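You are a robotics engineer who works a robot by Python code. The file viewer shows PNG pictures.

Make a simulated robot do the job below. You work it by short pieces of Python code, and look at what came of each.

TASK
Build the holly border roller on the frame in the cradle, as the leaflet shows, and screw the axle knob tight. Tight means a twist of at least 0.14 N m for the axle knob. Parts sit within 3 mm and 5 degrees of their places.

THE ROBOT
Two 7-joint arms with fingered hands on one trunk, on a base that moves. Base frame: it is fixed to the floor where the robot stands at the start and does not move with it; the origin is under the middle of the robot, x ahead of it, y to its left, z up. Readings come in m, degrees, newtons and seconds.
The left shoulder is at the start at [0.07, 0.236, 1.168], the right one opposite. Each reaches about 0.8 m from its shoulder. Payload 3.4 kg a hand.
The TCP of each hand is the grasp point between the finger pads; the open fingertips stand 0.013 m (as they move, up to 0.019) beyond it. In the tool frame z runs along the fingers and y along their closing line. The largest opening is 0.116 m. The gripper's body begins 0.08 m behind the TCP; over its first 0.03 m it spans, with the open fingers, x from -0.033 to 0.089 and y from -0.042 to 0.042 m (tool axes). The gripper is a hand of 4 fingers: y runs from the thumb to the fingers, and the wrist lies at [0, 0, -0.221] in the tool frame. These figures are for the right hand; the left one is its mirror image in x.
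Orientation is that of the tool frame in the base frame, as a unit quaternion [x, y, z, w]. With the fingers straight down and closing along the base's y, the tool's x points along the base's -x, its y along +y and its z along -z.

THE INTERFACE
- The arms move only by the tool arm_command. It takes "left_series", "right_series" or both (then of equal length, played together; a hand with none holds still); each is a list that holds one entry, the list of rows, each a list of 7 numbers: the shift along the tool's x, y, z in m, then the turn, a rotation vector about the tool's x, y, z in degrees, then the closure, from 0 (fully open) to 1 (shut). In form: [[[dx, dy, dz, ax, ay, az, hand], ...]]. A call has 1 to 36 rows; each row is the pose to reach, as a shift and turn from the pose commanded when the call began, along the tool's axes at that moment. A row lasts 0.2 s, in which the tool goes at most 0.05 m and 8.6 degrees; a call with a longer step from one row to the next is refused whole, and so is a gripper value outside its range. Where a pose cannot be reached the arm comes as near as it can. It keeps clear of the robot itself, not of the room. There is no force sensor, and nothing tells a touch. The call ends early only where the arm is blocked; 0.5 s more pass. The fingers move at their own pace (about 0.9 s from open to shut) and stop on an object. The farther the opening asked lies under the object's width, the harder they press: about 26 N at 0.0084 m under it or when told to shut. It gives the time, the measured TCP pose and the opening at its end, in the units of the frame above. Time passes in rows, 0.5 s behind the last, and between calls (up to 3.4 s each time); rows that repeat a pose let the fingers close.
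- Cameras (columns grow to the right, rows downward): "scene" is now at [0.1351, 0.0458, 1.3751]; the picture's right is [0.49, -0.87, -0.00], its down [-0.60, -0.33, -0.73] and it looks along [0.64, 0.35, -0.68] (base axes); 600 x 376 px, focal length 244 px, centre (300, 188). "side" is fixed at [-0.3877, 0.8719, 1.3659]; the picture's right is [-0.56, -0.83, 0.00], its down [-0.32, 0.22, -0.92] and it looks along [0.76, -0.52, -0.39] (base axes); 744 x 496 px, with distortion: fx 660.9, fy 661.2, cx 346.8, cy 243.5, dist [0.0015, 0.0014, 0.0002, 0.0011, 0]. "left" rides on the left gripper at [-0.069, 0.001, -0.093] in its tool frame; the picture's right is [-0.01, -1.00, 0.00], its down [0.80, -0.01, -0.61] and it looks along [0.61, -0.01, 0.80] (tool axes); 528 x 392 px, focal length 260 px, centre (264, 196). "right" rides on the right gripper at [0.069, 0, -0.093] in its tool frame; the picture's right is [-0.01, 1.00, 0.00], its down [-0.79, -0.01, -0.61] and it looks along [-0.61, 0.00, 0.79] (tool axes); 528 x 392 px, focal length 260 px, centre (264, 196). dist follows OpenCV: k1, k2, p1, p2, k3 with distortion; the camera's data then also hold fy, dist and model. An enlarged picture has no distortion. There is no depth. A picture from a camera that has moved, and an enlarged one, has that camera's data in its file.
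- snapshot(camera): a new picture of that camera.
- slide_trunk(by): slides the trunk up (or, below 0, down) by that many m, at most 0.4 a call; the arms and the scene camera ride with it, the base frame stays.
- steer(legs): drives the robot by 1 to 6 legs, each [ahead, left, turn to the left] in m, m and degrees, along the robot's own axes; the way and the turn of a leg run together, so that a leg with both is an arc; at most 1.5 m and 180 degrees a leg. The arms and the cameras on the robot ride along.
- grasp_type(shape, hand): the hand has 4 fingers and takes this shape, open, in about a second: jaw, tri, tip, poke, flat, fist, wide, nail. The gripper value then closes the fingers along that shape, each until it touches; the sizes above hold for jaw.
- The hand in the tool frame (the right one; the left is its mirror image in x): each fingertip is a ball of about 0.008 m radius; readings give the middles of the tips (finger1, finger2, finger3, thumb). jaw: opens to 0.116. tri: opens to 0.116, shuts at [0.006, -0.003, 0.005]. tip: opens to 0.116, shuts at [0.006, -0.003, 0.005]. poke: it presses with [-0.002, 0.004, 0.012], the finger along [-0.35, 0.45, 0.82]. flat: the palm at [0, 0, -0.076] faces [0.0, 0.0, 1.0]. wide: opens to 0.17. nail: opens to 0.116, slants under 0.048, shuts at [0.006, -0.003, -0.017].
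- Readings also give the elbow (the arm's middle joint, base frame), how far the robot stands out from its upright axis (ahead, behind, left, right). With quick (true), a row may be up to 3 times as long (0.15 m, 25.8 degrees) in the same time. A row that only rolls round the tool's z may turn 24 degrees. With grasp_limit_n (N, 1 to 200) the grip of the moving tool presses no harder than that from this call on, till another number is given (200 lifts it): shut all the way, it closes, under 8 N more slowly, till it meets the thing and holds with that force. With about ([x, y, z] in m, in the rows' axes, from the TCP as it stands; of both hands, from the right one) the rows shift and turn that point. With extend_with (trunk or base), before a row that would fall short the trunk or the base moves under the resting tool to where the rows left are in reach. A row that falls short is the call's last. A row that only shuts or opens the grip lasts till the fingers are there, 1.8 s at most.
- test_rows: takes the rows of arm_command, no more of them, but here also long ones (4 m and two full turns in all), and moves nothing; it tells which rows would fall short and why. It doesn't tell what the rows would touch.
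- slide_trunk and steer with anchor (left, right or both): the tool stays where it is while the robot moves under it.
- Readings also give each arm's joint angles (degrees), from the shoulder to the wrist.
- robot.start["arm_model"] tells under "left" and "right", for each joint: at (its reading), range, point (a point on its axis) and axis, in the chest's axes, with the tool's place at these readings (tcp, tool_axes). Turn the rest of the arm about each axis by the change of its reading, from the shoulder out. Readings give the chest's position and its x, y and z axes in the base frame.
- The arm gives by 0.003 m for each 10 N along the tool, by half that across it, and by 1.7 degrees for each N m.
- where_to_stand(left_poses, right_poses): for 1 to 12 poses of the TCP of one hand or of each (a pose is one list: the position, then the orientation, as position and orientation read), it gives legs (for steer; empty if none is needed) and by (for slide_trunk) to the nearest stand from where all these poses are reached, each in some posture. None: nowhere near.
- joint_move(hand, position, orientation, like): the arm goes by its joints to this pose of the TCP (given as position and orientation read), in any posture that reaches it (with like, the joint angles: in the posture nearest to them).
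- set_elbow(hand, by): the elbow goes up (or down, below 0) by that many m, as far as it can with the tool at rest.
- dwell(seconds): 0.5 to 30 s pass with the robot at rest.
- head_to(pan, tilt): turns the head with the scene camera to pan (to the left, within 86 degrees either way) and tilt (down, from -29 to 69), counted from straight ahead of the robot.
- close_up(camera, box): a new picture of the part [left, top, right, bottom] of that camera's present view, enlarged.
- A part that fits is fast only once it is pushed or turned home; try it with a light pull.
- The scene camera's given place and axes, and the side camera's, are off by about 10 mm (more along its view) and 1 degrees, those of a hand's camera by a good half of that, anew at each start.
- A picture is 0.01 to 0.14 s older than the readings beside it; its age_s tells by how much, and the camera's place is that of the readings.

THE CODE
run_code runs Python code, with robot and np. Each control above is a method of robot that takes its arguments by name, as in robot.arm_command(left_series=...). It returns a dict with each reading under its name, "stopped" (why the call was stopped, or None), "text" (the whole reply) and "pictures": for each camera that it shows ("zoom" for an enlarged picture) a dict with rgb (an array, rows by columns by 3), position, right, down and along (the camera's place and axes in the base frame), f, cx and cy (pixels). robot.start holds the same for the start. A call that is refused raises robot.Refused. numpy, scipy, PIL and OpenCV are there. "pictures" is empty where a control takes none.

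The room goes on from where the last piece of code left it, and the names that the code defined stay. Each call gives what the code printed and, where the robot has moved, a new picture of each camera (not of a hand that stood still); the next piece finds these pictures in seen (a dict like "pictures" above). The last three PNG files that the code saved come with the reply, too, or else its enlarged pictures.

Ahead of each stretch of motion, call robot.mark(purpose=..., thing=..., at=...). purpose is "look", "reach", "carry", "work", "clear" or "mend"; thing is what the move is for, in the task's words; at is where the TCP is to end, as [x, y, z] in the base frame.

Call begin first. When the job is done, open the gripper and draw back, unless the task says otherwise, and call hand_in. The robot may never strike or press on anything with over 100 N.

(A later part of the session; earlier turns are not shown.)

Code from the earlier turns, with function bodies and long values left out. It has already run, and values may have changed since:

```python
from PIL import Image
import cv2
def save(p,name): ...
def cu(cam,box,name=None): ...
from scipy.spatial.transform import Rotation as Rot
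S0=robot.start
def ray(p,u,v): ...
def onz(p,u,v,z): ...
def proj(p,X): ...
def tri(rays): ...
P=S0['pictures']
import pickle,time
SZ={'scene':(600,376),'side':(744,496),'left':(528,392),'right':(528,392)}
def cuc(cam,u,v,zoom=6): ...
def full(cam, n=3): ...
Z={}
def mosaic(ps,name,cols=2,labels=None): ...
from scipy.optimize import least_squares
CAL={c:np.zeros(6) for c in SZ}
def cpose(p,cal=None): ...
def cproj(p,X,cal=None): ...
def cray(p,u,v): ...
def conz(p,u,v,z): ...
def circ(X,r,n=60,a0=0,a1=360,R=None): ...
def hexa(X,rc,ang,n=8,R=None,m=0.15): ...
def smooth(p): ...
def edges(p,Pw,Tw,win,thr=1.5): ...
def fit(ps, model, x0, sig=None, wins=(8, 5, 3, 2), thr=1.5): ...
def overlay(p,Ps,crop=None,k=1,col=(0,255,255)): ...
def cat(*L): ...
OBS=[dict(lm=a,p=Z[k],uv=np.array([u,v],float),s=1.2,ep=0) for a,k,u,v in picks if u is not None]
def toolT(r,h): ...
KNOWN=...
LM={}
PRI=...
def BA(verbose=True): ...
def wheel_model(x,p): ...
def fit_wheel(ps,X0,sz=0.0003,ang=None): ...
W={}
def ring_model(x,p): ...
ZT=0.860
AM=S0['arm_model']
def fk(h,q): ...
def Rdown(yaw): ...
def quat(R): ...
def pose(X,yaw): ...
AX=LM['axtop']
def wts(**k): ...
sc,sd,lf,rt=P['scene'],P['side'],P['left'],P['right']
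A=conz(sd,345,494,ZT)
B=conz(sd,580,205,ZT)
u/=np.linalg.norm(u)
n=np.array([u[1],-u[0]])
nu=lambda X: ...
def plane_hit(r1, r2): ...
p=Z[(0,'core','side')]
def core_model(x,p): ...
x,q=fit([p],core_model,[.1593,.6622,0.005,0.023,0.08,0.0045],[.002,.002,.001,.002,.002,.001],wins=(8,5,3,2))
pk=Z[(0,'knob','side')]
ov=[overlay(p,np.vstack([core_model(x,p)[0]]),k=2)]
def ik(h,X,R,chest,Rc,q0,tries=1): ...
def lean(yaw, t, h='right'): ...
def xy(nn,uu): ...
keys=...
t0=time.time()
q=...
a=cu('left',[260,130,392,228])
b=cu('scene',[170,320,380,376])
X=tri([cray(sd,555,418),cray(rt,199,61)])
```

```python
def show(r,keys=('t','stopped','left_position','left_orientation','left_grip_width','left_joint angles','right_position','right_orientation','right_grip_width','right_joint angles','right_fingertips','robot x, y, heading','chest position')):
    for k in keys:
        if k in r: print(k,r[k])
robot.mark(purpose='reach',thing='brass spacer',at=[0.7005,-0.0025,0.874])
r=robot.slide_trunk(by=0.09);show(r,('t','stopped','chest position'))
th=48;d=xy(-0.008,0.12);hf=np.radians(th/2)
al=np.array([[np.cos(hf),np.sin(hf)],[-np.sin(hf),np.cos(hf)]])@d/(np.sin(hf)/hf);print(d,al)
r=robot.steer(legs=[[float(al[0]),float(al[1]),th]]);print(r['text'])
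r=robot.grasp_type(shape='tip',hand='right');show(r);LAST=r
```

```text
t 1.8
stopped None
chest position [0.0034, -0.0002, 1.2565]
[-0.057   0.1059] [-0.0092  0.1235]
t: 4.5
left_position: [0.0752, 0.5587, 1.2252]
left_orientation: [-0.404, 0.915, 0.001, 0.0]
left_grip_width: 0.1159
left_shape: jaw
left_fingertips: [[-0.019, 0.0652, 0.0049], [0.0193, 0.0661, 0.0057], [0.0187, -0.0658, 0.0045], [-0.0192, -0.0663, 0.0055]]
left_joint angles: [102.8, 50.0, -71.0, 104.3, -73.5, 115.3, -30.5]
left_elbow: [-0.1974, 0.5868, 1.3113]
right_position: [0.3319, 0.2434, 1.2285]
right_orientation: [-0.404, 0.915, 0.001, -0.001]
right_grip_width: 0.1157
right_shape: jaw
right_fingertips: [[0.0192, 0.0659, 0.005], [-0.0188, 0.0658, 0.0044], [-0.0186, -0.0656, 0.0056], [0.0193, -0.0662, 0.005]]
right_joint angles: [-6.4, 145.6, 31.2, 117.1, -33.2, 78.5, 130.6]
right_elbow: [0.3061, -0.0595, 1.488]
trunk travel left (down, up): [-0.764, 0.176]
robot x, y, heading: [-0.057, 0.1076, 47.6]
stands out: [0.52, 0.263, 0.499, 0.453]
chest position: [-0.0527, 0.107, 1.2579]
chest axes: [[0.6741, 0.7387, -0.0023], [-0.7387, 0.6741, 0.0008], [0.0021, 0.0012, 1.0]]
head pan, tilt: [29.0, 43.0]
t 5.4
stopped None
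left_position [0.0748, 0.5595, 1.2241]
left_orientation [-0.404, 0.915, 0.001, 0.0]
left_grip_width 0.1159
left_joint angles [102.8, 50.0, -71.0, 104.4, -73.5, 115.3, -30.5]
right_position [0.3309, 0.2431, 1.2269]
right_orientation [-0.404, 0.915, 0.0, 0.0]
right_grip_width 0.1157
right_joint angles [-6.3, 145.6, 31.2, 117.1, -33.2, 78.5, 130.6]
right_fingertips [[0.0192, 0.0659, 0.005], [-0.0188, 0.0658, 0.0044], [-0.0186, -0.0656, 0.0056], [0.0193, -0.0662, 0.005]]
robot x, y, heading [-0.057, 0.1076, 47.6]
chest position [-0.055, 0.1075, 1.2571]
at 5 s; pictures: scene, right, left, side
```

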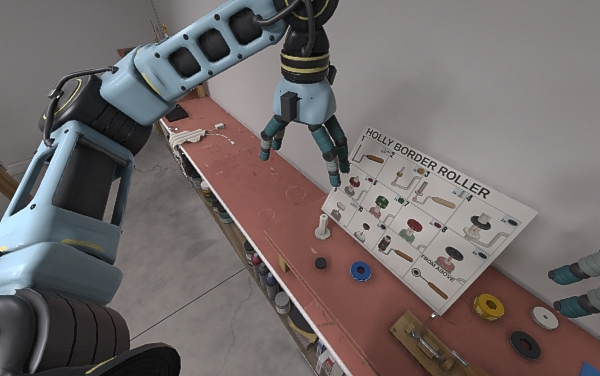

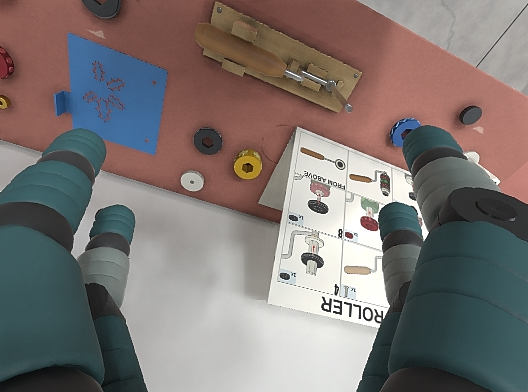

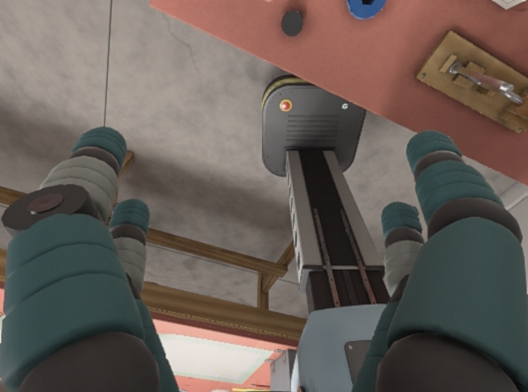

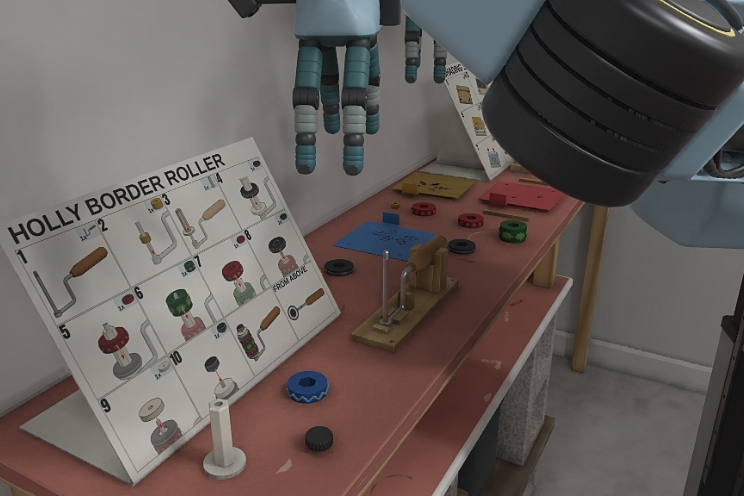

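```python
def gradim(p):
    if '_g' not in p:
        s=smooth(p);p['_g']=(np.gradient(s,axis=1),np.gradient(s,axis=0))
    return p['_g']
def locate(p,Pw,Tw,rng=20):
    gx,gy=gradim(p);H,Wd=gx.shape[:2]
    uv=cproj(p,Pw);t=cproj(p,Pw+1e-4*Tw)-uv;t/=np.linalg.norm(t,axis=1)[:,None];nn=np.stack([t[:,1],-t[:,0]],1)
    g=np.arange(-rng,rng+1);dx,dy=np.meshgrid(g,g);sc_=np.zeros(dx.shape)
    for (a,b),(nx,ny) in zip(np.floor(uv).astype(int),nn):
        U=a+dx;V=b+dy;ok=(U>=0)&(U<Wd)&(V>=0)&(V<H);U=np.clip(U,0,Wd-1);V=np.clip(V,0,H-1)
        sc_+=ok*np.minimum(np.linalg.norm(gx[V,U]*nx+gy[V,U]*ny,axis=-1),8)
    j=np.unravel_index(np.argmax(sc_),sc_.shape);return np.array([dx[j],dy[j]],float)
SHAPE={}
for k in ['green','black1','black2','red1','red2']:
    SHAPE[k]=(lambda X,s,a,k=k:cat(circ(X,0.0256*s,72),hexa(X,0.012*s,W[k][5]+a)))
SHAPE['spacer']=lambda X,s,a:cat(circ(X,0.0099*s,48),circ(X,0.0042*s,24))
SHAPE['washer']=lambda X,s,a:cat(circ(X,0.023*s,60),circ(X,0.0042*s,24))
SHAPE['blueA']=SHAPE['blueB']=lambda X,s,a:circ(X,0.0033*s,24)
SHAPE['knob']=lambda X,s,a:circ(X,0.0152*s,48)
SHAPE['axtop']=lambda X,s,a:circ(X,0.0027*s,24)
SHAPE['coretop']=lambda X,s,a:circ(X,0.0043*s,24)
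SHAPE['scrA']=SHAPE['scrB']=lambda X,s,a:circ(X,0.0028*s,24)
def inview(cam,X,pic):
    pic['cam']=cam;uv=cproj(pic,X);o,R=cpose(pic);Wd,H=SZ[cam]
    return uv if ((X-o)@R[:,2]>0 and 0<uv[0]<Wd and 0<uv[1]<H) else None
def zoom_at(cam,X,zoom=6):
    pic=CUR[cam];uv=inview(cam,np.asarray(X,float),pic)
    if uv is None: return None
    p=cuc(cam,*uv,zoom=zoom);return p
def observe(p,k,X=None,rng=20):
    X=LM[k] if X is None else X
    sh=locate(p,*SHAPE[k](X,1,0),rng=rng);X1=conz(p,*(cproj(p,X)+sh),X[2])
    m=lambda x,p:SHAPE[k](np.array([x[0],x[1],X[2]]),x[2],x[3])
    x,q=fit([p],m,[X1[0],X1[1],1,0],[.002,.002,.04,3],wins=(4,3,2))
    Xf=np.array([x[0],x[1],X[2]])
    return cproj(p,Xf),x,q,m(x,p)[0]
def refresh(cams=('scene','side','left','right')):
    for c in cams:
        CUR[c]=robot.snapshot(camera=c)['pictures'][c];CUR[c]['cam']=c
CUR={};refresh()
LM['washer']=W['washer'][:3].copy();LM['knob']=np.array([.1226,.5632,.8775]);LM['coretop']=np.array([.1593,.6623,.9397])
LM['scrA']=conz(Z[(0,'axbot','left')],254,300,LM['scrB'][2])
cand=[];ov=[]
for cam,ks in dict(right=['black1','black2','washer','blueA','blueB','spacer','axtop','scrA','scrB','knob'],left=['knob','scrA','axtop'],scene=['black2','washer','axtop','knob','coretop','scrA']).items():
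    for k in ks:
        p=zoom_at(cam,LM[k])
        if p is None: print('no',cam,k);continue
        Z[(1,k,cam)]=p
        uv,x,q,pts=observe(p,k,rng=28);cand.append((k,p,uv));print(len(cand)-1,cam,k,uv.round(1),(uv-cproj(p,LM[k])).round(1),x[2:],q)
        big=k in('black1','black2','washer','knob');ov.append(overlay(p,pts,crop=120,k=1 if big else 2))
mosaic(ov,'a.png',cols=5)
```

```text
no right black1
0 right black2 [256.1 202.8] [-10.2   3.6] [ 1.0039 -0.6452] (0.15, 108, 120)
1 right washer [252.1 200.5] [-10.9   3.9] [1.0105 0.    ] (0.24, 84, 84)
2 right blueA [251.6 198.1] [-13.3   2.4] [1.0394 0.    ] (0.01, 24, 24)
3 right blueB [247.3 197. ] [-14.2   1. ] [1.0374 0.    ] (0.04, 24, 24)
4 right spacer [ -1.  196.6] [-18.3   0.5] [1.022 0.   ] (0.26, 34, 72)
5 right axtop [233.6 175.9] [-28.7 -21.2] [0.9043 0.    ] (0.48, 15, 24)
6 right scrA [256.1 193.3] [-6.  -2.4] [1.2161 0.    ] (0.32, 21, 24)
7 right scrB [247.7  62.9] [-14.3   1.9] [1.1865 0.    ] (0.47, 19, 24)
8 right knob [230.7 201.5] [-33.5   3.1] [0.9832 0.    ] (0.03, 46, 48)
9 left knob [290. 143.] [ 27.7 -11.7] [1.0103 0.    ] (0.27, 45, 48)
10 left scrA [270.5 201.8] [4.  5.5] [1.032 0.   ] (0.4, 18, 24)
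11 left axtop [387.2 174.4] [-26.5 -21.1] [0.9732 0.    ] (0.78, 12, 24)
12 scene black2 [312.2 192.5] [15.1  5.8] [ 1.0045 -0.773 ] (0.18, 117, 120)
13 scene washer [315.7 191.6] [17.6  5.3] [1.0108 0.    ] (0.24, 84, 84)
14 scene axtop [293.1 203.7] [-8.  15.2] [0.9548 0.    ] (0.55, 17, 24)
15 scene knob [317.2 197.9] [14.9  9. ] [0.9887 0.    ] (0.25, 43, 48)
16 scene coretop [307.5 193.3] [10.2  4. ] [0.9821 0.    ] (0.18, 24, 24)
17 scene scrA [303.9 192. ] [3.5 7.3] [1.297 0.   ] (0.11, 22, 24)
at 5 s; pictures: a.png
```

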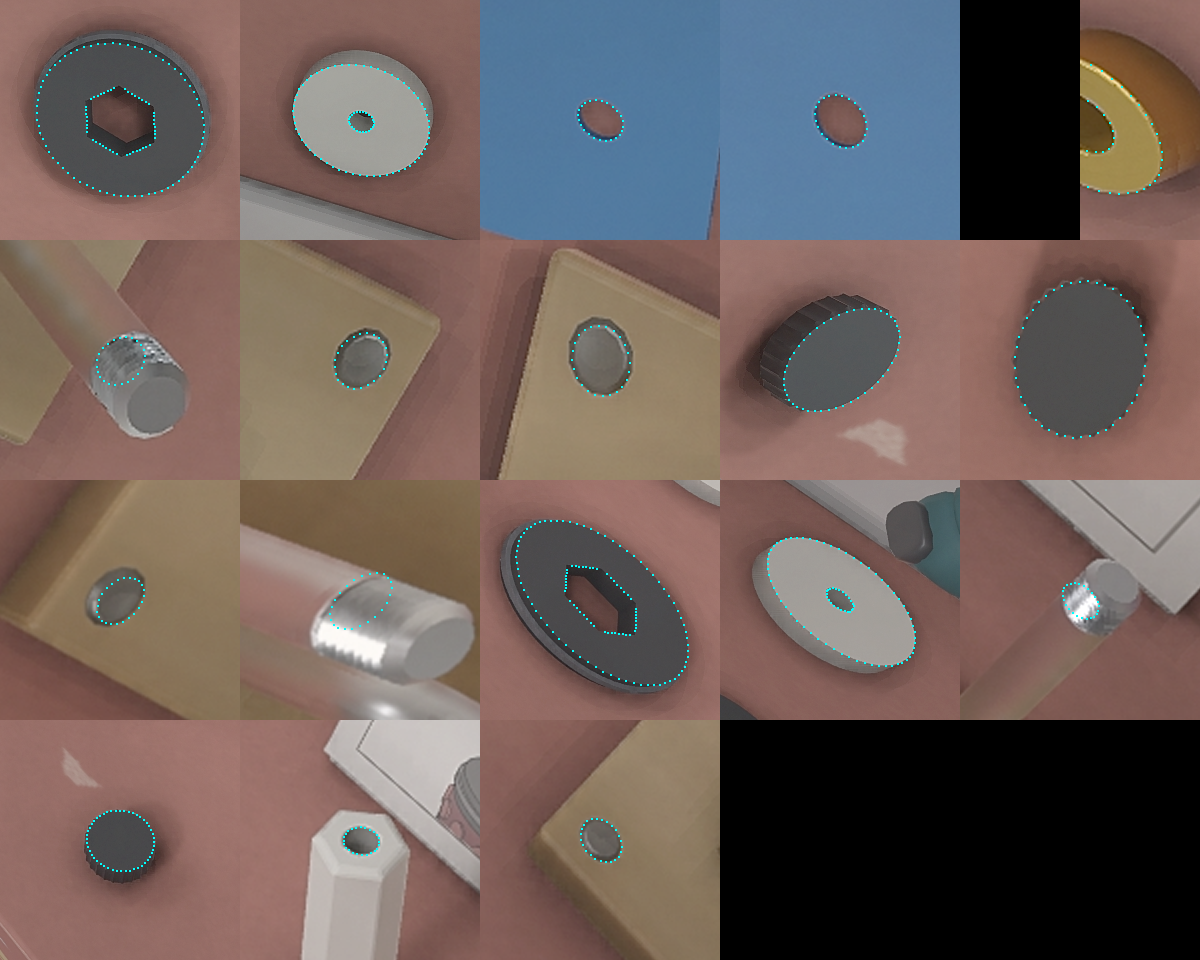

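```python
def observe_at(p,k,uv,z=None,rng=3):
    X=conz(p,*uv,LM[k][2] if z is None else z);return observe(p,k,X,rng=rng)
ov=[]
for i,uv in {5:(252.1,197.9),11:(425.7,197.9),14:(307.1,194.2)}.items():
    k,p,_=cand[i];uv2,x,q,pts=observe_at(p,k,uv,rng=2);print(uv,uv2,x[2],q);cand[i]=(k,p,uv2);ov.append(overlay(p,pts,crop=120,k=3))
for i,(k,p,uv) in enumerate(cand):
    OBS.append(dict(lm=k,p=p,uv=uv,s=(2.5 if k.startswith('scr') else 1.5 if k=='spacer' else 0.7),ep=1))
# refine the start picks by the edge fits
for o in OBS:
    if o['ep']==0 and o['lm'] in SHAPE and not o['lm'].startswith('scr'):
        uv2,x,q,pts=observe_at(o['p'],o['lm'],o['uv'],rng=1)
        if np.linalg.norm(uv2-o['uv'])<2.5 and q[1]>0.55*q[2]: o['uv']=uv2;o['s']=0.7
        else: print('kept',o['lm'],o['p']['cam'],uv2-o['uv'],q)
    if o['lm'].startswith('scr'): o['s']=2.5
for k,p,uv in [('knob',Z[(0,'knob','side')],(372,228)),('coretop',Z[(0,'core','side')],(344,48))]:
    uv2,x,q,pts=observe_at(p,k,uv,rng=2);print(k,uv2,x[2],q);OBS.append(dict(lm=k,p=p,uv=uv2,s=0.7,ep=0))
def shot(p): return (p['cam'],tuple(np.round(p['position'],4)),tuple(np.round(p['along'],4)))
from scipy.sparse import lil_matrix
def BA(verbose=True,sp=0.0003,sr=0.0012):
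    global EP0
    names=sorted({o['lm'] for o in OBS if sum(q['lm']==o['lm'] for q in OBS)>1})
    for n_ in names:
        if n_ not in LM: LM[n_]=tri([cray(o['p'],*o['uv']) for o in OBS if o['lm']==n_])[0]
    cams=list(SZ);O=[o for o in OBS if o['lm'] in names]
    O=O+[dict(lm=None,X=X,p=p,uv=np.array(uv,float),s=s,ep=1) for X,p,uv,s in KNOWN]
    shots=sorted({shot(o['p']) for o in O});nl=len(names);ns=len(shots)
    for o in O: cpose(o['p'])
    ci=np.array([cams.index(o['p']['cam']) for o in O]);si=np.array([shots.index(shot(o['p'])) for o in O]);li=np.array([names.index(o['lm']) if o['lm'] else 0 for o in O])
    kn=np.array([o['lm'] is None for o in O]);KX=np.array([o.get('X',np.zeros(3)) for o in O])
    e0=np.array([o['ep']==0 and o['p']['cam']!='side' for o in O])
    R0=np.array([o['p']['_R'] for o in O]);P0=np.array([o['p']['position'] for o in O]);F=np.array([[o['p']['f'],o['p'].get('fy',o['p']['f'])] for o in O]);C=np.array([[o['p']['cx'],o['p']['cy']] for o in O])
    UV=np.array([o['uv'] for o in O]);Sg=np.array([o['s'] for o in O])[:,None];pri=np.array([PRI[c] for c in cams])
    ss=np.array([[1e-6]*6 if s[0]=='side' else [sp]*3+[sr]*3 for s in shots])
    def un(x): return x[:24].reshape(4,6),x[24:24+3*nl].reshape(-1,3),x[24+3*nl:-3].reshape(-1,6),x[-3:]
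    def pix(x):
        cal,lm,sh,e=un(x);d=cal[ci]+(sh*ss)[si];X=np.where(kn[:,None],KX,lm[li])
        X=np.where(e0[:,None],X+np.array([e[0],e[1],0])+e[2]*np.stack([-X[:,1],X[:,0],0*X[:,0]],1),X)
        o_=P0+np.einsum('nij,nj->ni',R0,d[:,:3]);R=R0@Rot.from_rotvec(d[:,3:]).as_matrix()
        q=np.einsum('ni,nij->nj',X-o_,R);return C+F*q[:,:2]/q[:,2:]-UV
    def res(x):
        cal,lm,sh,e=un(x)
        return np.concatenate([(pix(x)/Sg).ravel(),(cal/pri).ravel(),sh.ravel(),e/[EPS,EPS,EPS]]+[np.atleast_1d(f(dict(zip(names,lm)))) for f in EXTRA])
    x=np.concatenate([CAL[c] for c in cams]+[LM[k] for k in names]+[np.zeros(6*ns+3)])
    xs=np.concatenate([np.full(24+3*nl,.001),np.ones(6*ns),np.full(3,.001)])
    s=least_squares(res,x,x_scale=xs,loss='soft_l1',f_scale=2.5)
    cal,lm,sh,e=un(s.x);CAL.update(dict(zip(cams,cal.copy())));LM.update(dict(zip(names,lm.copy())))
    sd_=np.sqrt(np.diag(np.linalg.inv(s.jac.T@s.jac)));sc_,sl,_,se=un(sd_);r=pix(s.x)
    if verbose:
        for i,c in enumerate(cams): print(c,(cal[i][:3]*1000).round(2),np.degrees(cal[i][3:]).round(2),'sd',(sc_[i][:3]*1000).round(2),np.degrees(sc_[i][3:]).round(2))
        for i,k in enumerate(names): print(k,lm[i],(sl[i]*1000).round(1),' '.join(f"{o['p']['cam'][:2]}{np.linalg.norm(r[j]):.1f}" for j,o in enumerate(O) if o['lm']==k))
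        print('known',r[kn].round(1).tolist(),'ep0',e*1000,se*1000,'shot rms',sh.std().round(2),'cost',round(s.cost,1))
EPS=0.002;EXTRA=[]
BA()
pl,Rl=toolT(LAST,'left')
tipsL=np.array([pl+Rl@np.array(t) for t in [[-0.019,0.066,0.005],[0.019,0.066,0.005],[0.019,-0.066,0.005],[-0.019,-0.066,0.005]]])
p=cuc('side',335,140,zoom=4.5);Z[(1,'ltips','side')]=p;print(cproj(p,tipsL))
o_,R_=cpose(p)
pts=np.vstack([circ(t,0.008,30,R=R_)[0] for t in tipsL])
mosaic([overlay(p,pts,k=2)],'b.png',cols=1)
mosaic(ov,'a.png',cols=3)
```

```text
(252.1, 197.9) [251.6555 198.047 ] 1.0937823400359494 (0.22, 24, 24)
(425.7, 197.9) [426.5895 198.6374] 1.1102680828553944 (0.04, 21, 24)
(307.1, 194.2) [309.0951 195.9362] 1.4069406644591145 (0.26, 15, 24)
kept blueB left [ 0.3515 -2.7533] (0.01, 13, 24)
knob [371.5398 227.2544] 0.9853224299155457 (0.19, 33, 48)
coretop [344.5565  48.2239] 1.0086902133447395 (0.07, 24, 24)
scene [-3.82 -4.81 -2.47] [-0.   -0.49 -0.6 ] sd [1.26 1.07 1.83] [0.12 0.16 0.13]
side [3.36 3.61 0.79] [-0.09  0.03  0.97] sd [2.55 2.63 3.32] [0.11 0.15 0.13]
left [-0.58  0.97  0.99] [-0.06 -0.22 -0.15] sd [1.43 2.26 1.1 ] [0.21 0.16 0.15]
right [ 2.89 -0.85  7.75] [0.26 0.3  0.12] sd [1.4  1.17 1.98] [0.13 0.12 0.13]
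axtop [0.2783 0.3506 0.9937] [1.6 1.6 2.1] sc0.4 si0.4 ri0.1 le0.1 sc1.2
black1 [0.4423 0.0422 0.8698] [2.6 2.1 2.5] sc0.1 le0.1 si0.2
black2 [0.5017 0.2829 0.8701] [2.7 1.9 2.6] sc0.3 si0.1 ri0.2 sc0.3
blueA [0.5861 0.2046 0.8617] [3.1 2.1 2.6] sc0.1 si0.2 ri0.1
blueB [0.4871 0.1562 0.8616] [2.7 2.  2.6] sc0.3 le0.6 ri0.3 si0.2 ri0.3
coretop [0.1621 0.6614 0.9398] [1.4 2.3 2.6] sc0.3 si0.1
green [ 0.4219 -0.0745  0.8878] [2.7 2.4 2.4] sc0.3 le0.0 ri0.2 si0.1
knob [0.1272 0.5612 0.8755] [1.3 1.9 2.8] ri0.1 le0.2 sc0.1 si0.1
red1 [ 0.5275 -0.0649  0.8739] [3.1 2.6 2.5] sc0.1 ri0.1 si0.3
red2 [ 0.6386 -0.0316  0.8741] [3.5 2.7 2.5] sc0.3 ri0.2 si0.1
scrA [0.2407 0.368  0.8724] [1.7 1.7 2.8] le0.9 ri1.0 le1.7 sc0.5
scrB [0.3351 0.1654 0.8723] [2.1 1.8 2.7] sc1.1 si0.7 ri1.0
spacer [ 0.6996 -0.0009  0.8701] [3.8 2.7 2.6] sc0.1 ri0.4 si0.3 ri0.2
washer [0.5944 0.3182 0.8689] [3.3 2.1 2.8] sc0.1 ri0.2 sc0.3
yelA [ 0.8263 -0.1865  0.8695] [4.7 3.6 2.7] ri0.6 si0.7
yellow [0.478  0.3645 0.8882] [2.6 2.1 2.7] sc0.1 le0.0
known [[-1.3, 2.1], [1.6, 0.9], [-0.8, -0.4], [-2.3, -2.2]] ep0 [0.1833 0.7038 0.5306] [1.4479 1.5803 1.2597] shot rms 0.19 cost 11.5
[[233.292  363.0938]
 [452.2626 368.5352]
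 [533.2034 193.6689]
 [355.2433 190.6438]]
at 5 s; pictures: b.png, a.png
```

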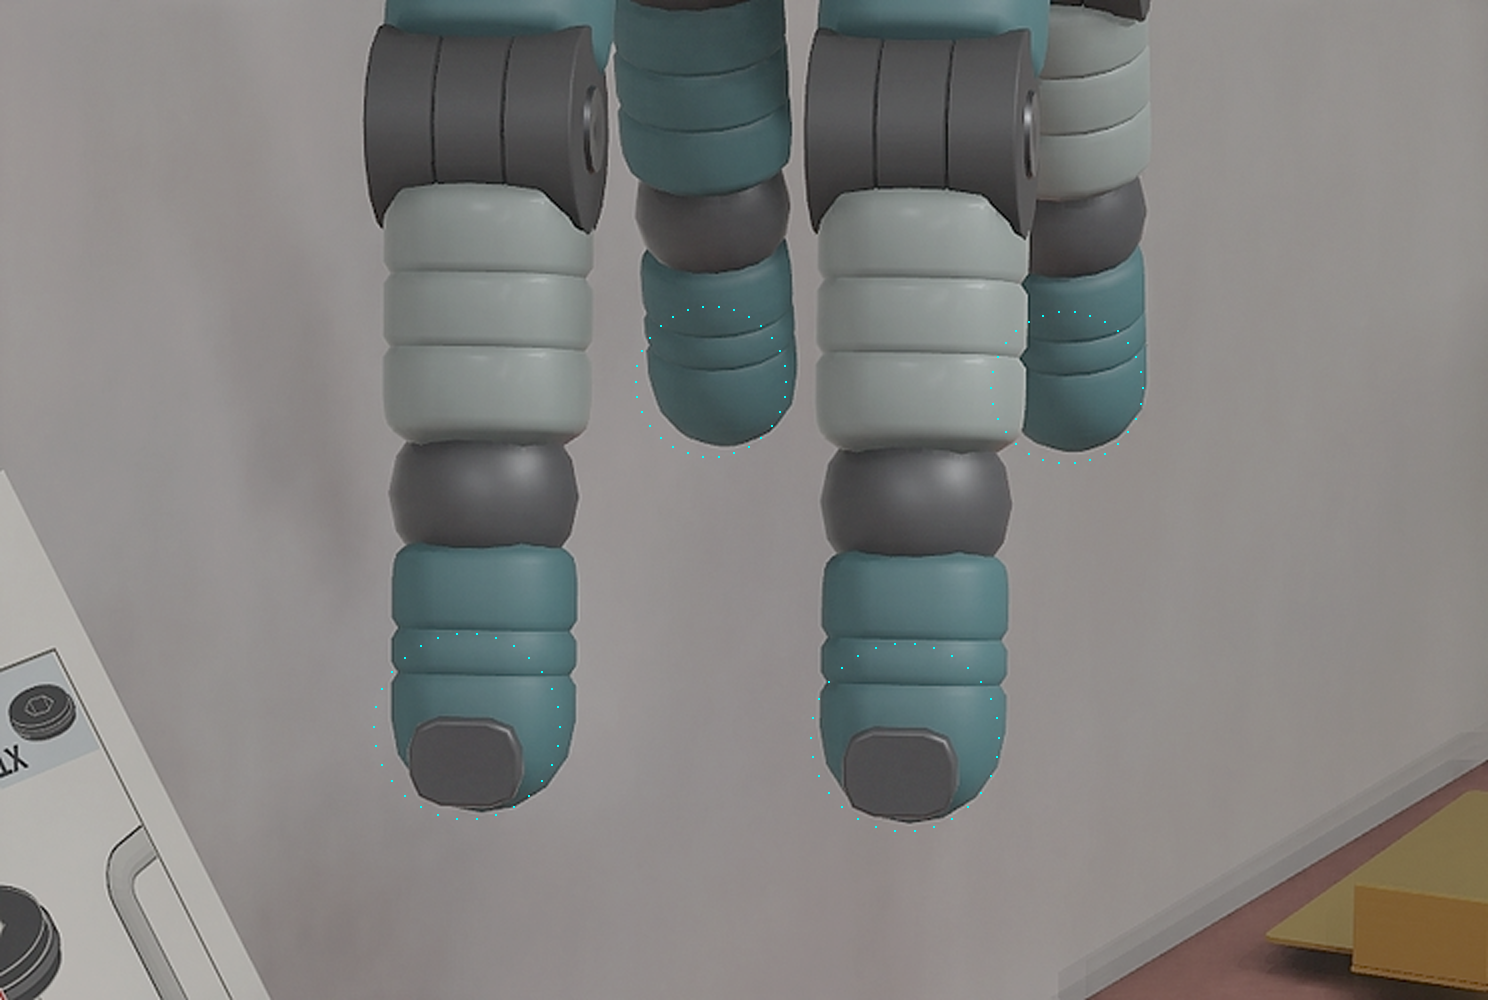

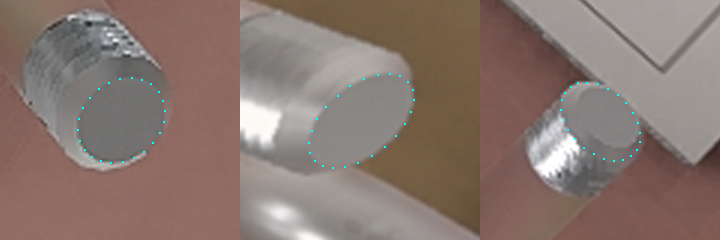

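```python
for o in OBS:
    if o['lm']=='axtop' and o['ep']==1 and o['p']['cam']=='scene': o['uv']=np.array([307.9,195.0]);o['s']=1.0
SHAPE['axtop']=lambda X,s,a:circ(X,0.003*s,24)
MOUNT={}
for h in('left','right'):
    Ts=[]
    for r_,pic in [(S0,P[h]),(LAST,CUR[h])]:
        pt,Rt=toolT(r_,h);cpose(pic);Ts.append((Rt.T@(pic['position']-pt),Rt.T@pic['_R']));print(h,Ts[-1][0],Rot.from_matrix(Ts[-1][1]).as_euler('zyx',degrees=True))
    MOUNT[h]=(np.mean([t[0] for t in Ts],0),Rot.from_matrix([t[1] for t in Ts]).mean().as_matrix())
def toolOf(pic):
    cpose(pic);t,Rm=MOUNT[pic['cam']];R=pic['_R']@Rm.T;return np.array(pic['position'])-R@t,R
def ball(p,C,r,axis,half=80,n=30):
    o,_=cpose(p);d=C-o;L=np.linalg.norm(d);d=d/L;a=axis-d*(axis@d);a/=np.linalg.norm(a);b=np.cross(d,a)
    return circ(C-d*r*r/L,r*np.sqrt(1-(r/L)**2),n,-half,half,R=np.stack([a,b,d],1))
TIP0=np.array([[0.019,0.066,0.005],[-0.019,0.066,0.005],[-0.019,-0.066,0.005],[0.019,-0.066,0.005]])
ov=[];TZ={}
for h in('right','left'):
    pt,Rt=toolOf(CUR[h])
    for i,t in enumerate(TIP0):
        C=pt+Rt@t;p=zoom_at(h,C,zoom=5);TZ[(h,i)]=p
        ov.append(overlay(p,ball(p,C,0.008,Rt@np.array([0,np.sign(t[1])*0.15,1]))[0],crop=170))
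mosaic(ov,'a.png',cols=4)
```

```text
left [-0.0685  0.0009 -0.0926] [-90.7402  37.2639   0.4863]
left [-0.069   0.0008 -0.0923] [-90.6275  37.5371   0.5389]
right [ 0.0687  0.0005 -0.093 ] [ 90.5588 -37.4641   0.2737]
right [ 0.0692  0.0011 -0.094 ] [ 90.7041 -37.243    0.4257]
at 5 s; pictures: a.png
```

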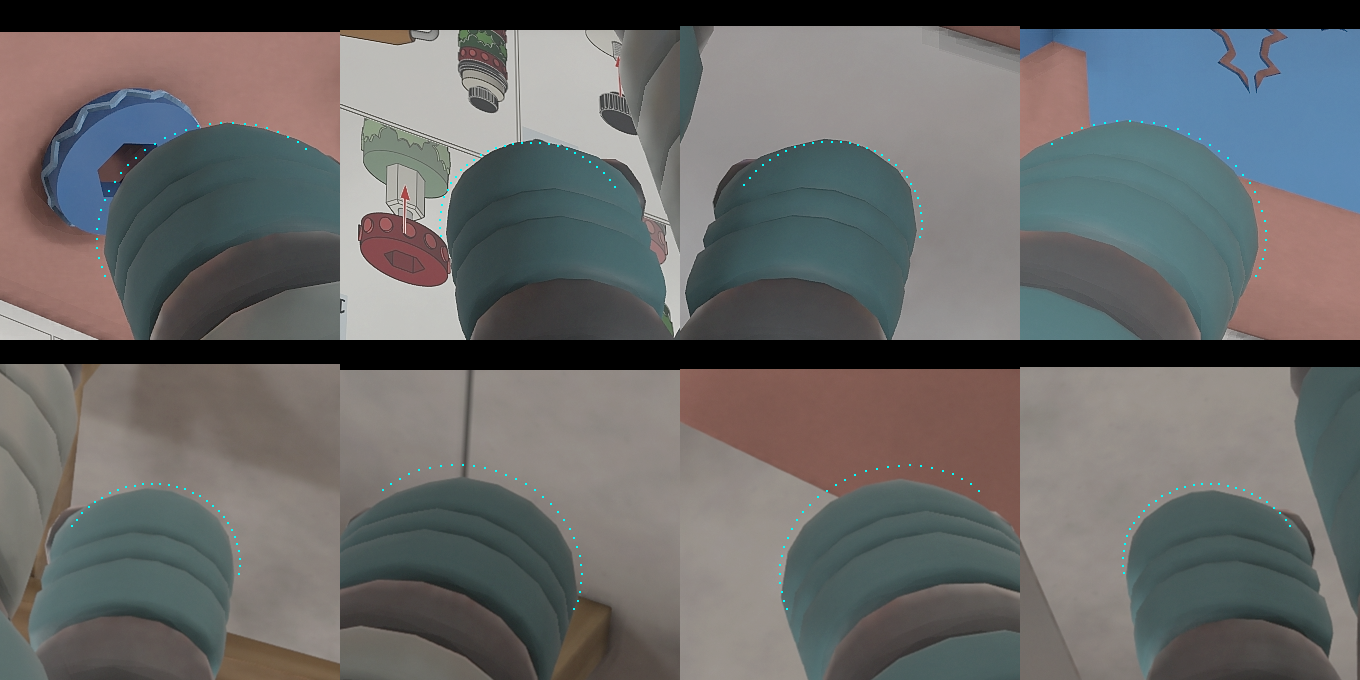

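```python
for h in('right','left'):
    pt,Rt=toolOf(CUR[h])
    for i,t in enumerate(TIP0):
        C=pt+Rt@t;p=TZ[(h,i)];axv=Rt@np.array([0,np.sign(t[1])*0.15,1]);o_,R_=cpose(p)
        m=lambda x,p:ball(p,C+R_[:,0]*x[0]+R_[:,1]*x[1],0.0076,axv,half=60)
        x,q=fit([p],m,[0,0],[.001,.001],wins=(14,8,4,3))
        uv=cproj(p,C+R_[:,0]*x[0]+R_[:,1]*x[1]);print(h,i,x*1000,q)
        KNOWN.append((C,p,uv,5))
pl,Rl=toolOf(CUR['left'])
p=Z[(1,'ltips','side')]
for t,uv in zip([[-0.019,0.066,0.005],[0.019,0.066,0.005],[0.019,-0.066,0.005],[-0.019,-0.066,0.005]],[(484,722),(913,733),(1071,378),(721,372)]):
    KNOWN.append((pl+Rl@np.array(t),p,np.array(uv)/2,2.5))
EPS=0.0008
BA()
```

```text
right 0 [ 0.3133 -0.2377] (0.46, 28, 30)
right 1 [ 0.4229 -0.4622] (0.52, 22, 30)
right 2 [-0.243  -0.5186] (0.68, 22, 30)
right 3 [-0.2197 -0.2408] (0.39, 27, 30)
left 0 [-0.2237  0.1771] (0.47, 25, 30)
left 1 [-0.0084  0.7404] (0.49, 28, 30)
left 2 [-0.1309  0.8715] (0.37, 27, 30)
left 3 [0.1413 0.3714] (0.43, 27, 30)
scene [-3.81 -4.44 -2.3 ] [ 0.05 -0.47 -0.61] sd [0.8  0.88 0.6 ] [0.11 0.1  0.08]
side [2.25 4.4  0.34] [-0.07  0.05  0.98] sd [0.71 0.69 1.64] [0.06 0.06 0.1 ]
left [-0.47  0.46  0.82] [ 0.   -0.25 -0.17] sd [0.43 0.45 0.41] [0.13 0.09 0.08]
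right [ 2.78 -0.6   8.23] [0.24 0.28 0.12] sd [0.38 0.41 0.42] [0.11 0.08 0.07]
axtop [0.2789 0.3513 0.9931] [0.4 0.4 0.5] sc0.2 si0.4 ri0.1 le0.1 sc1.7
black1 [0.4431 0.0424 0.8691] [0.8 0.6 0.8] sc0.1 le0.1 si0.1
black2 [0.5026 0.2833 0.8694] [0.8 0.6 0.8] sc0.2 si0.1 ri0.2 sc0.3
blueA [0.5871 0.205  0.861 ] [1.  0.6 0.9] sc0.1 si0.1 ri0.1
blueB [0.488  0.1565 0.8609] [0.8 0.6 0.8] sc0.3 le0.6 ri0.3 si0.3 ri0.3
coretop [0.1627 0.6624 0.9391] [0.7 0.7 0.7] sc0.3 si0.1
green [ 0.4227 -0.0744  0.8871] [0.8 0.7 0.9] sc0.2 le0.1 ri0.2 si0.1
knob [0.1278 0.5621 0.8748] [0.6 0.6 0.8] ri0.0 le0.1 sc0.1 si0.1
red1 [ 0.5284 -0.0648  0.8732] [0.9 0.7 1. ] sc0.1 ri0.2 si0.3
red2 [ 0.6396 -0.0316  0.8735] [1.2 0.8 1. ] sc0.2 ri0.2 si0.1
scrA [0.2413 0.3687 0.8715] [0.7 0.6 1. ] le0.7 ri1.0 le1.3 sc0.2
scrB [0.3358 0.1658 0.8716] [0.8 0.7 1.1] sc1.1 si0.6 ri0.9
spacer [ 0.7007 -0.0008  0.8694] [1.3 0.8 1. ] sc0.1 ri0.3 si0.3 ri0.2
washer [0.5953 0.3187 0.8684] [1.3 0.7 1.3] sc0.1 ri0.2 sc0.2
yelA [ 0.8275 -0.1867  0.8689] [2.  1.2 1.4] ri0.6 si0.7
yellow [0.4789 0.3651 0.8876] [0.8 0.9 1.3] sc0.0 le0.0
known [[-1.9, 2.0], [1.0, 0.9], [-1.3, -0.6], [-2.8, -2.3], [0.4, -2.1], [-1.4, 1.8], [0.8, 2.6], [-0.3, -1.8], [2.1, 3.7], [0.3, -2.1], [0.4, -3.0], [-2.3, 2.5], [-3.2, -1.0], [1.1, -1.6], [2.3, 1.5], [-0.6, 1.9]] ep0 [0.0798 0.4379 0.4822] [0.5294 0.617  0.6931] shot rms 0.18 cost 14.2
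at 5 s; pictures: none, as the robot has not moved
```

```python
from scipy.interpolate import PchipInterpolator
from scipy.spatial.transform import Slerp
ZT=0.8593
for nm,a,b in [('bluetab1',(298,294),(109,183)),('bluetab2',(398,309),(126,240)),('yeltab1',(416,120),(479,130)),('yeltab2',(507,130),(516,190)),('yelcorner',(357,155),(463,117))]:
    X,e=tri([cray(Z[(0,'spacer','side')],*a),cray(Z[(0,'spacer','scene')],*b)]);print(nm,nu(X),e)
print('spacer',nu(LM['spacer']),'red2',nu(LM['red2']))
ST={h:dict(p=toolOf(CUR[h])[0],R=toolOf(CUR[h])[1],g=0.0) for h in('left','right')}
MS={h:[] for h in ST}
for h in ST:
    for r_,pic in [(S0,P[h]),(LAST,CUR[h])]:
        pt,Rt=toolT(r_,h);MS[h].append((Rt.T@(pic['position']-pt),Rt.T@pic['_R']))
def path(h,wps,v=0.04,w=7.0,vend=None,start=None,nmin=2):
    # wps: (position, R or None, closure or None[, speed]); smooth curve, eased at both ends
    s0=start or ST[h];Ps=[s0['p']];Rs=[s0['R']];Gs=[s0['g']];Vs=[]
    for wp in wps:
        Ps.append(np.array(wp[0],float));Rs.append(Rs[-1] if wp[1] is None else wp[1]);Gs.append(Gs[-1] if wp[2] is None else wp[2]);Vs.append(wp[3] if len(wp)>3 else v)
    Ps=np.array(Ps);rv=[np.zeros(3)]
    for R in Rs[1:]:
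        a=Rot.from_matrix(Rs[0].T@R).as_rotvec();nn=np.linalg.norm(a)
        if nn>1e-6:
            b=a*(1-2*np.pi/nn)
            if np.linalg.norm(b-rv[-1])<np.linalg.norm(a-rv[-1]):a=b
        rv.append(a)
    rv=np.array(rv)
    dt=[max(np.linalg.norm(Ps[i+1]-Ps[i])/Vs[i],np.degrees(np.linalg.norm(rv[i+1]-rv[i]))/w,0.5) for i in range(len(Vs))]
    T=np.concatenate([[0],np.cumsum(dt)]);f=PchipInterpolator(T,np.hstack([Ps,rv,np.array(Gs)[:,None]]))
    tt=np.linspace(0,T[-1],600);Y=f(tt);seg=np.clip(np.searchsorted(T,tt[1:])-1,0,len(Vs)-1)
    ds=np.maximum(np.linalg.norm(np.diff(Y[:,:3],axis=0),axis=1)/np.array(Vs)[seg],np.degrees(np.linalg.norm(np.diff(Y[:,3:6],axis=0),axis=1))/w)+1e-9
    S=np.concatenate([[0],np.cumsum(ds)]);N=max(nmin,int(np.ceil(S[-1]+1.4)))
    wt=np.ones(N)
    if N>=4: wt[0]=0.45;wt[-1]=0.35;wt[-2]=0.8
    ss=np.cumsum(wt)/wt.sum()*S[-1];Y=f(np.interp(ss,S,tt))
    return [(y[:3],Rs[0]@Rot.from_rotvec(y[3:6]).as_matrix(),float(np.clip(y[6],0,1))) for y in Y]
def rows_of(h,poses):
    p0,R0=ST[h]['p'],ST[h]['R'];out=[];prev=np.zeros(3)
    for p_,R_,g in poses:
        a=Rot.from_matrix(R0.T@R_).as_rotvec();nn=np.linalg.norm(a)
        if nn>1e-6:
            b=a*(1-2*np.pi/nn)
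            if np.linalg.norm(b-prev)<np.linalg.norm(a-prev):a=b
        prev=a;out.append([float(x) for x in [*(R0.T@(p_-p0)),*np.degrees(a),g]])
    return out
def series(d):
    N=max(len(v) for v in d.values());return {h+'_series':[rows_of(h,list(v)+[v[-1]]*(N-len(v)))] for h,v in d.items()}
def test(**d):
    r=robot.test_rows(**series(d));print('TEST',{h:len(v) for h,v in d.items()},r['text'][:900])
def yawof(R): return np.degrees(np.arctan2(-R[1,0],-R[0,0]))
def tiltof(R): return np.degrees(R[:2,2])
def go(kw=None,**d):
    global LAST
    r=robot.arm_command(**series(d),**(kw or {}));LAST=r
    for h,v in d.items(): ST[h]=dict(p=np.array(v[-1][0]),R=v[-1][1],g=v[-1][2])
    refresh(tuple(d)+('scene','side'))
    print('t',r['t'],'stopped',r['stopped'],'chest',r['chest position'])
    for h in d:
        pt,Rt=toolT(r,h);cpose(CUR[h]);MS[h].append((Rt.T@(CUR[h]['position']-pt),Rt.T@CUR[h]['_R']))
        pc,Rc=toolOf(CUR[h])
        print(h,'aim',ST[h]['p'],'read-aim',((pt-ST[h]['p'])*1000).round(1),'cam-aim',((pc-ST[h]['p'])*1000).round(1),'rot',np.degrees(Rot.from_matrix(Rc@ST[h]['R'].T).as_rotvec()).round(2),'w',r[h+'_grip_width'],'q',r[h+'_joint angles'])
        print('  tips',r[h+'_fingertips'])
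    return r
def clo(w): return 1-w/0.116
SP=LM['spacer'].copy()
R1=Rdown(24.5)
pp=path('right',[([0.58,0.07,1.10],Rdown(32),clo(0.07)),([SP[0]+0.004,SP[1]+0.002,0.925],R1,clo(0.036))])
test(right=pp)
```

```text
bluetab1 [ 0.6184 -0.1957  0.8832] [0.0001, 0.0001]
bluetab2 [ 0.5812 -0.1972  0.8847] [0.0013, 0.0013]
yeltab1 [ 0.6608 -0.371   0.8914] [0.0005, 0.0005]
yeltab2 [ 0.6234 -0.3748  0.8916] [0.0, 0.0]
yelcorner [ 0.6924 -0.3824  0.8692] [0.0009, 0.0009]
spacer [ 0.6375 -0.2908  0.8694] red2 [ 0.5692 -0.2935  0.8735]
TEST {'right': 16} right hand would fall short: row 16 (row 16: joint 1 at its end (1 is at the shoulder); short by 0.004 m and 0.0 degrees; another posture of the arm reaches the last pose; with extend_with the robot looks for a place from which the rows are in reach)
right fingertips at the last pose, as now bent (base frame): [[0.66, 0.053, 0.921], [0.694, 0.069, 0.921], [0.749, -0.051, 0.921], [0.714, -0.067, 0.921]]
at 5 s; pictures: scene, side
```

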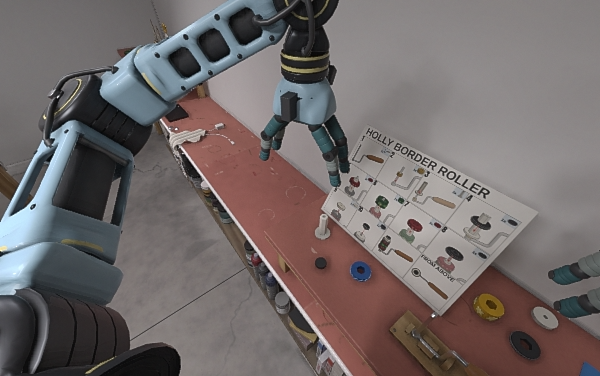

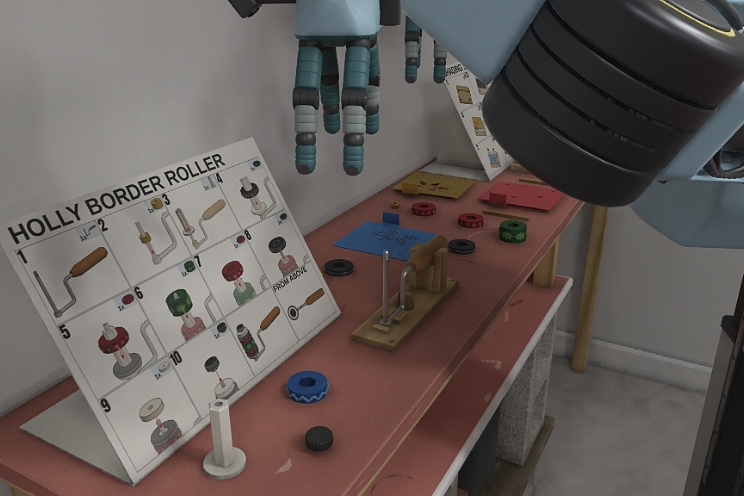

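```python
def chestT(r): 
    A=np.array(r['chest axes']).T;U,_,Vt=np.linalg.svd(A);return np.array(r['chest position']),U@Vt
ch,Rc=chestT(LAST)
R1=Rdown(40);XH=np.array([0.66,0.0,1.02])
q0=np.array(LAST['right_joint angles'])
print('fk check',Rc@fk('right',q0)[0]+ch,LAST['right_position'])
qg,e,m=ik('right',XH,R1,ch,Rc,np.array([45.,70,-55,60,-100,75,100]));print(qg,e,m)
for s in np.linspace(0,1,9):
    q=q0+(qg-q0)*s;p_,R_,ax,pt=fk('right',q);print(round(s,2),nu(Rc@p_+ch),(Rc@R_)[:,2].round(2),'elbow',nu(Rc@pt[3]+ch))
for X,R in [([.7007,-.0008,.873],R1),([.279,.351,1.02],Rdown(114)),([.279,.351,.92],Rdown(114)),([.423,-.074,.88],Rdown(50))]:
    print(ik('right',np.array(X),R,ch,Rc,qg))
```

```text
fk check [0.3288 0.2409 1.2291] [0.3309, 0.2431, 1.2269]
[ 68.3242  86.2721 -69.5782  74.1164 -90.9924  88.4551  85.2171] 0.0007446086311321381 26.544933888890654
0.0 [0.399  0.0832 1.2291] [-0.  0. -1.] elbow [ 0.2513 -0.1812  1.4871]
0.12 [0.4658 0.0195 1.2625] [ 0.08  0.13 -0.99] elbow [ 0.2331 -0.2252  1.4683]
0.25 [ 0.5127 -0.0582  1.2759] [ 0.14  0.21 -0.97] elbow [ 0.22  -0.263  1.44 ]
0.38 [ 0.5427 -0.1354  1.2634] [ 0.17  0.25 -0.95] elbow [ 0.214  -0.2928  1.4049]
0.5 [ 0.5611 -0.1996  1.2269] [ 0.17  0.26 -0.95] elbow [ 0.2163 -0.3134  1.3664]
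0.62 [ 0.5728 -0.2437  1.1739] [ 0.13  0.25 -0.96] elbow [ 0.227  -0.3241  1.3283]
0.75 [ 0.5815 -0.2667  1.1151] [ 0.08  0.2  -0.98] elbow [ 0.2454 -0.3251  1.2942]
0.88 [ 0.59   -0.2738  1.0609] [ 0.03  0.12 -0.99] elbow [ 0.2696 -0.3171  1.2673]
1.0 [ 0.6008 -0.2732  1.02  ] [ 0.  0. -1.] elbow [ 0.2974 -0.3017  1.25  ]
(array([ 59.2271,  66.3836, -77.414 ,  41.4961, -85.9478,  70.5672,  70.6698]), np.float64(0.0003935185305248453), np.float64(39.49608385978154))
(array([  99.2739,   34.2455, -102.6026,  111.9123,  -85.5647,   80.3609,  100.0579]), np.float64(0.00037337936016428795), np.float64(32.087666290507656))
(array([  81.4437,   33.0802, -101.3444,  107.3634, -101.8924,   77.0272,   99.9641]), np.float64(0.00043314346631283387), np.float64(36.63658051430011))
(array([ 21.7818, 119.7139, -79.1366, 127.0017, -97.3888,  31.3842, 102.5056]), np.float64(0.00328029396897634), np.float64(16.99826908940598))
at 5 s; pictures: none, as the robot has not moved
```

```python
XH=np.array([0.675,-0.002,1.0])
qg,e,m=ik('right',XH,R1,ch,Rc,qg)
robot.mark(purpose='reach',thing='brass spacer',at=[0.705,0.002,0.873])
r=robot.joint_move(hand='right',position=XH.tolist(),orientation=quat(R1),like=qg.tolist());LAST=r;show(r,('t','stopped','right_position','right_orientation','right_joint angles','chest position'))
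ST['right']=dict(p=XH,R=R1,g=0.0)
refresh(('right',))
def grab(ep,cam,ks,rng=12,s=0.7,add=True):
    out=[]
    for k in ks:
        p=zoom_at(cam,LM[k],zoom=ZOOM(cam,k))
        if p is None: continue
        uv,x,q,pts=observe(p,k,rng=rng);good=q[1]>0.6*q[2]
        print(cam,k,(uv-cproj(p,LM[k])).round(1),x[2:].round(3),q,good)
        if good and add: OBS.append(dict(lm=k,p=p,uv=uv,s=s,ep=ep))
        out.append((p,pts))
    return out
def ZOOM(cam,k):
    rad={'spacer':.01,'washer':.023,'knob':.016}.get(k,.026 if k[:3] in('gre','bla','red') else .005)
    dd=np.linalg.norm(LM[k]-CUR[cam]['position']);px=CUR[cam]['f']*rad/dd*2
    return float(np.clip(SZ[cam][1]/(px*1.7),1.5,6))
o=grab(2,'right',['spacer','red2','red1','green','black1'])
tg=LM['spacer']-R1@np.array([0.006,-0.003,0]);tg[2]=0.915
pp=path('right',[(tg,R1,clo(0.036))],v=0.022)
r=go(right=pp+[pp[-1]])
```

```text
t 8.7
stopped None
right_position [0.6765, -0.0013, 0.9984]
right_orientation [-0.342, 0.94, 0.001, 0.0]
right_joint angles [66.7, 83.6, -70.0, 68.7, -91.0, 85.8, 82.3]
chest position [-0.0533, 0.1064, 1.2576]
right spacer [10.3  0.6] [1.01 0.  ] (0.25, 65, 72) True
right red2 [ 7.9 -0.8] [0.998 0.215] (0.23, 98, 120) True
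t 10.6 stopped None chest [-0.0532, 0.1065, 1.2576]
right aim [0.7034 0.0053 0.915 ] read-aim [-0.7  0.3  0.6] cam-aim [-1.1  0.1 -1. ] rot [ 0.18  0.09 -0.1 ] w 0.0343 q [60.7, 71.1, -72.1, 49.5, -90.2, 76.2, 74.6]
  tips [[0.0193, 0.0253, 0.0032], [-0.0192, 0.025, 0.0035], [-0.019, -0.0252, 0.0041], [0.0193, -0.0244, 0.0041]]
at 11 s; pictures: scene, right, side, 124_zoom.png, 125_zoom.png
```

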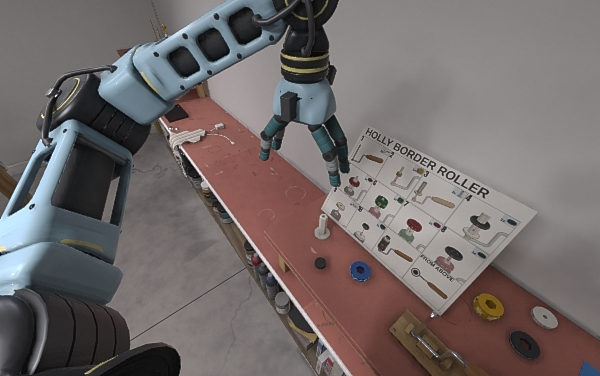

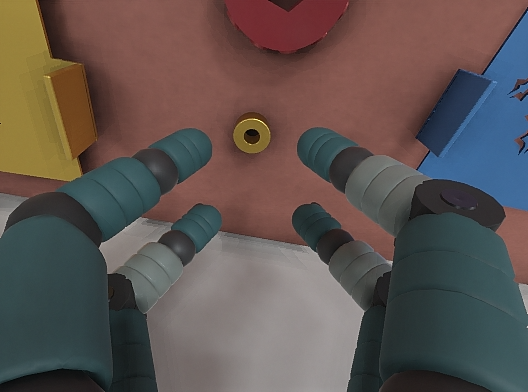

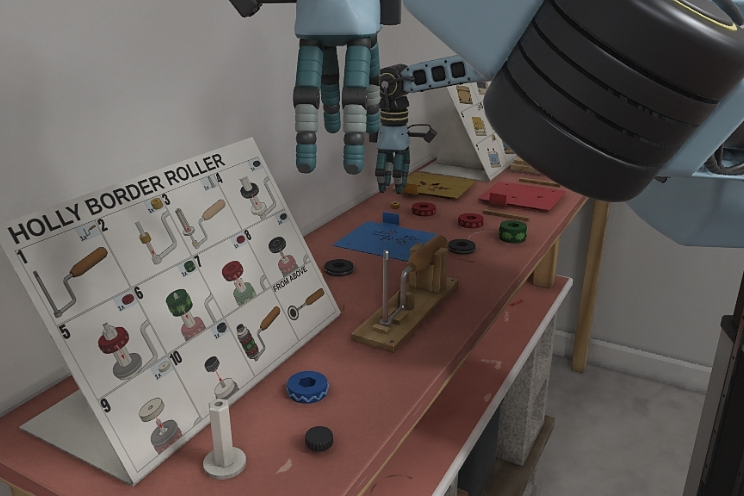

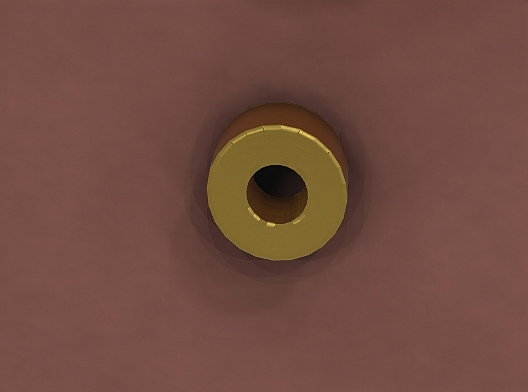

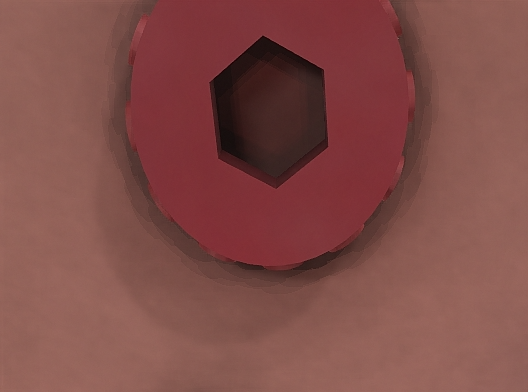

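```python
print(LAST['right_shape'])
o=grab(2,'right',['spacer'])
BA()
a=cuc('side',393,170);Z[(2,'rtips','side')]=a
pt,Rt=toolOf(CUR['right'])
tips=np.array([pt+Rt@np.array(t) for t in LAST['right_fingertips']]);o_,R_=cpose(a)
mosaic([overlay(a,np.vstack([circ(t,0.008,30,R=R_)[0] for t in tips]),k=2)],'a.png',cols=1)
b=cu('right',[180,190,350,316],'b.png')
for h in MS: print(h,np.array([m[0] for m in MS[h]]).round(4).tolist())
```

```text
tip
right spacer [13.8 -1.2] [1.012 0.   ] (0.25, 49, 72) True
scene [-3.53 -4.64 -2.13] [ 0.03 -0.49 -0.61] sd [0.78 0.75 0.58] [0.09 0.09 0.07]
side [2.17 4.29 1.69] [-0.06  0.06  0.95] sd [0.53 0.58 1.25] [0.05 0.04 0.09]
left [-0.51  0.38  0.85] [-0.07 -0.21 -0.16] sd [0.42 0.43 0.41] [0.11 0.08 0.08]
right [ 2.66 -0.6   8.28] [0.26 0.32 0.12] sd [0.36 0.35 0.42] [0.08 0.07 0.07]
axtop [0.2787 0.3512 0.9935] [0.3 0.3 0.4] sc0.3 si0.5 ri0.2 le0.1 sc1.7
black1 [0.4426 0.0429 0.8698] [0.4 0.4 0.6] sc0.1 le0.2 si0.2
black2 [0.502  0.2834 0.87  ] [0.4 0.4 0.6] sc0.2 si0.1 ri0.1 sc0.3
blueA [0.5863 0.2052 0.8617] [0.5 0.4 0.7] sc0.1 si0.1 ri0.1
blueB [0.4874 0.1569 0.8617] [0.4 0.4 0.6] sc0.4 le0.4 ri0.4 si0.3 ri0.4
coretop [0.1625 0.6619 0.9396] [0.6 0.5 0.6] sc0.4 si0.1
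green [ 0.4223 -0.0738  0.8878] [0.5 0.5 0.7] sc0.2 le0.0 ri0.1 si0.1
knob [0.1276 0.5618 0.8755] [0.5 0.5 0.6] ri0.1 le0.1 sc0.3 si0.0
red1 [ 0.5277 -0.0641  0.874 ] [0.5 0.4 0.7] sc0.1 ri0.2 si0.3
red2 [ 0.6386 -0.0309  0.8743] [0.5 0.4 0.7] sc0.2 ri0.3 si0.1 ri0.1
scrA [0.2411 0.3686 0.8723] [0.6 0.6 0.9] le0.4 ri1.2 le1.2 sc0.3
scrB [0.3355 0.166  0.8723] [0.6 0.6 1. ] sc1.2 si0.6 ri0.9
spacer [ 0.6996 -0.0001  0.8702] [0.6 0.4 0.8] sc0.1 ri0.4 si0.4 ri0.5 ri0.1 ri0.0
washer [0.5945 0.3187 0.869 ] [1.  0.5 1.2] sc0.1 ri0.2 sc0.2
yelA [ 0.8258 -0.1854  0.8699] [1.2 0.8 1.1] ri0.7 si0.7
yellow [0.4782 0.365  0.8883] [0.5 0.7 1.2] sc0.2 le0.1
known [[-2.5, 2.0], [0.5, 0.7], [-1.8, -0.5], [-3.2, -2.4], [0.1, -2.5], [-1.6, 1.5], [0.2, 2.7], [-0.9, -2.0], [2.0, 3.7], [-0.1, -2.1], [0.5, -3.0], [-2.4, 2.3], [-3.8, -0.9], [1.0, -1.3], [2.4, 1.4], [-0.9, 1.7]] ep0 [0.1028 0.0852 0.216 ] [0.4622 0.5002 0.644 ] shot rms 0.21 cost 15.4
left [[-0.0685, 0.0009, -0.0926], [-0.069, 0.0008, -0.0923]]
right [[0.0687, 0.0005, -0.093], [0.0692, 0.0011, -0.094], [0.0694, 0.0009, -0.0919]]
at 11 s; pictures: a.png, b.png
```

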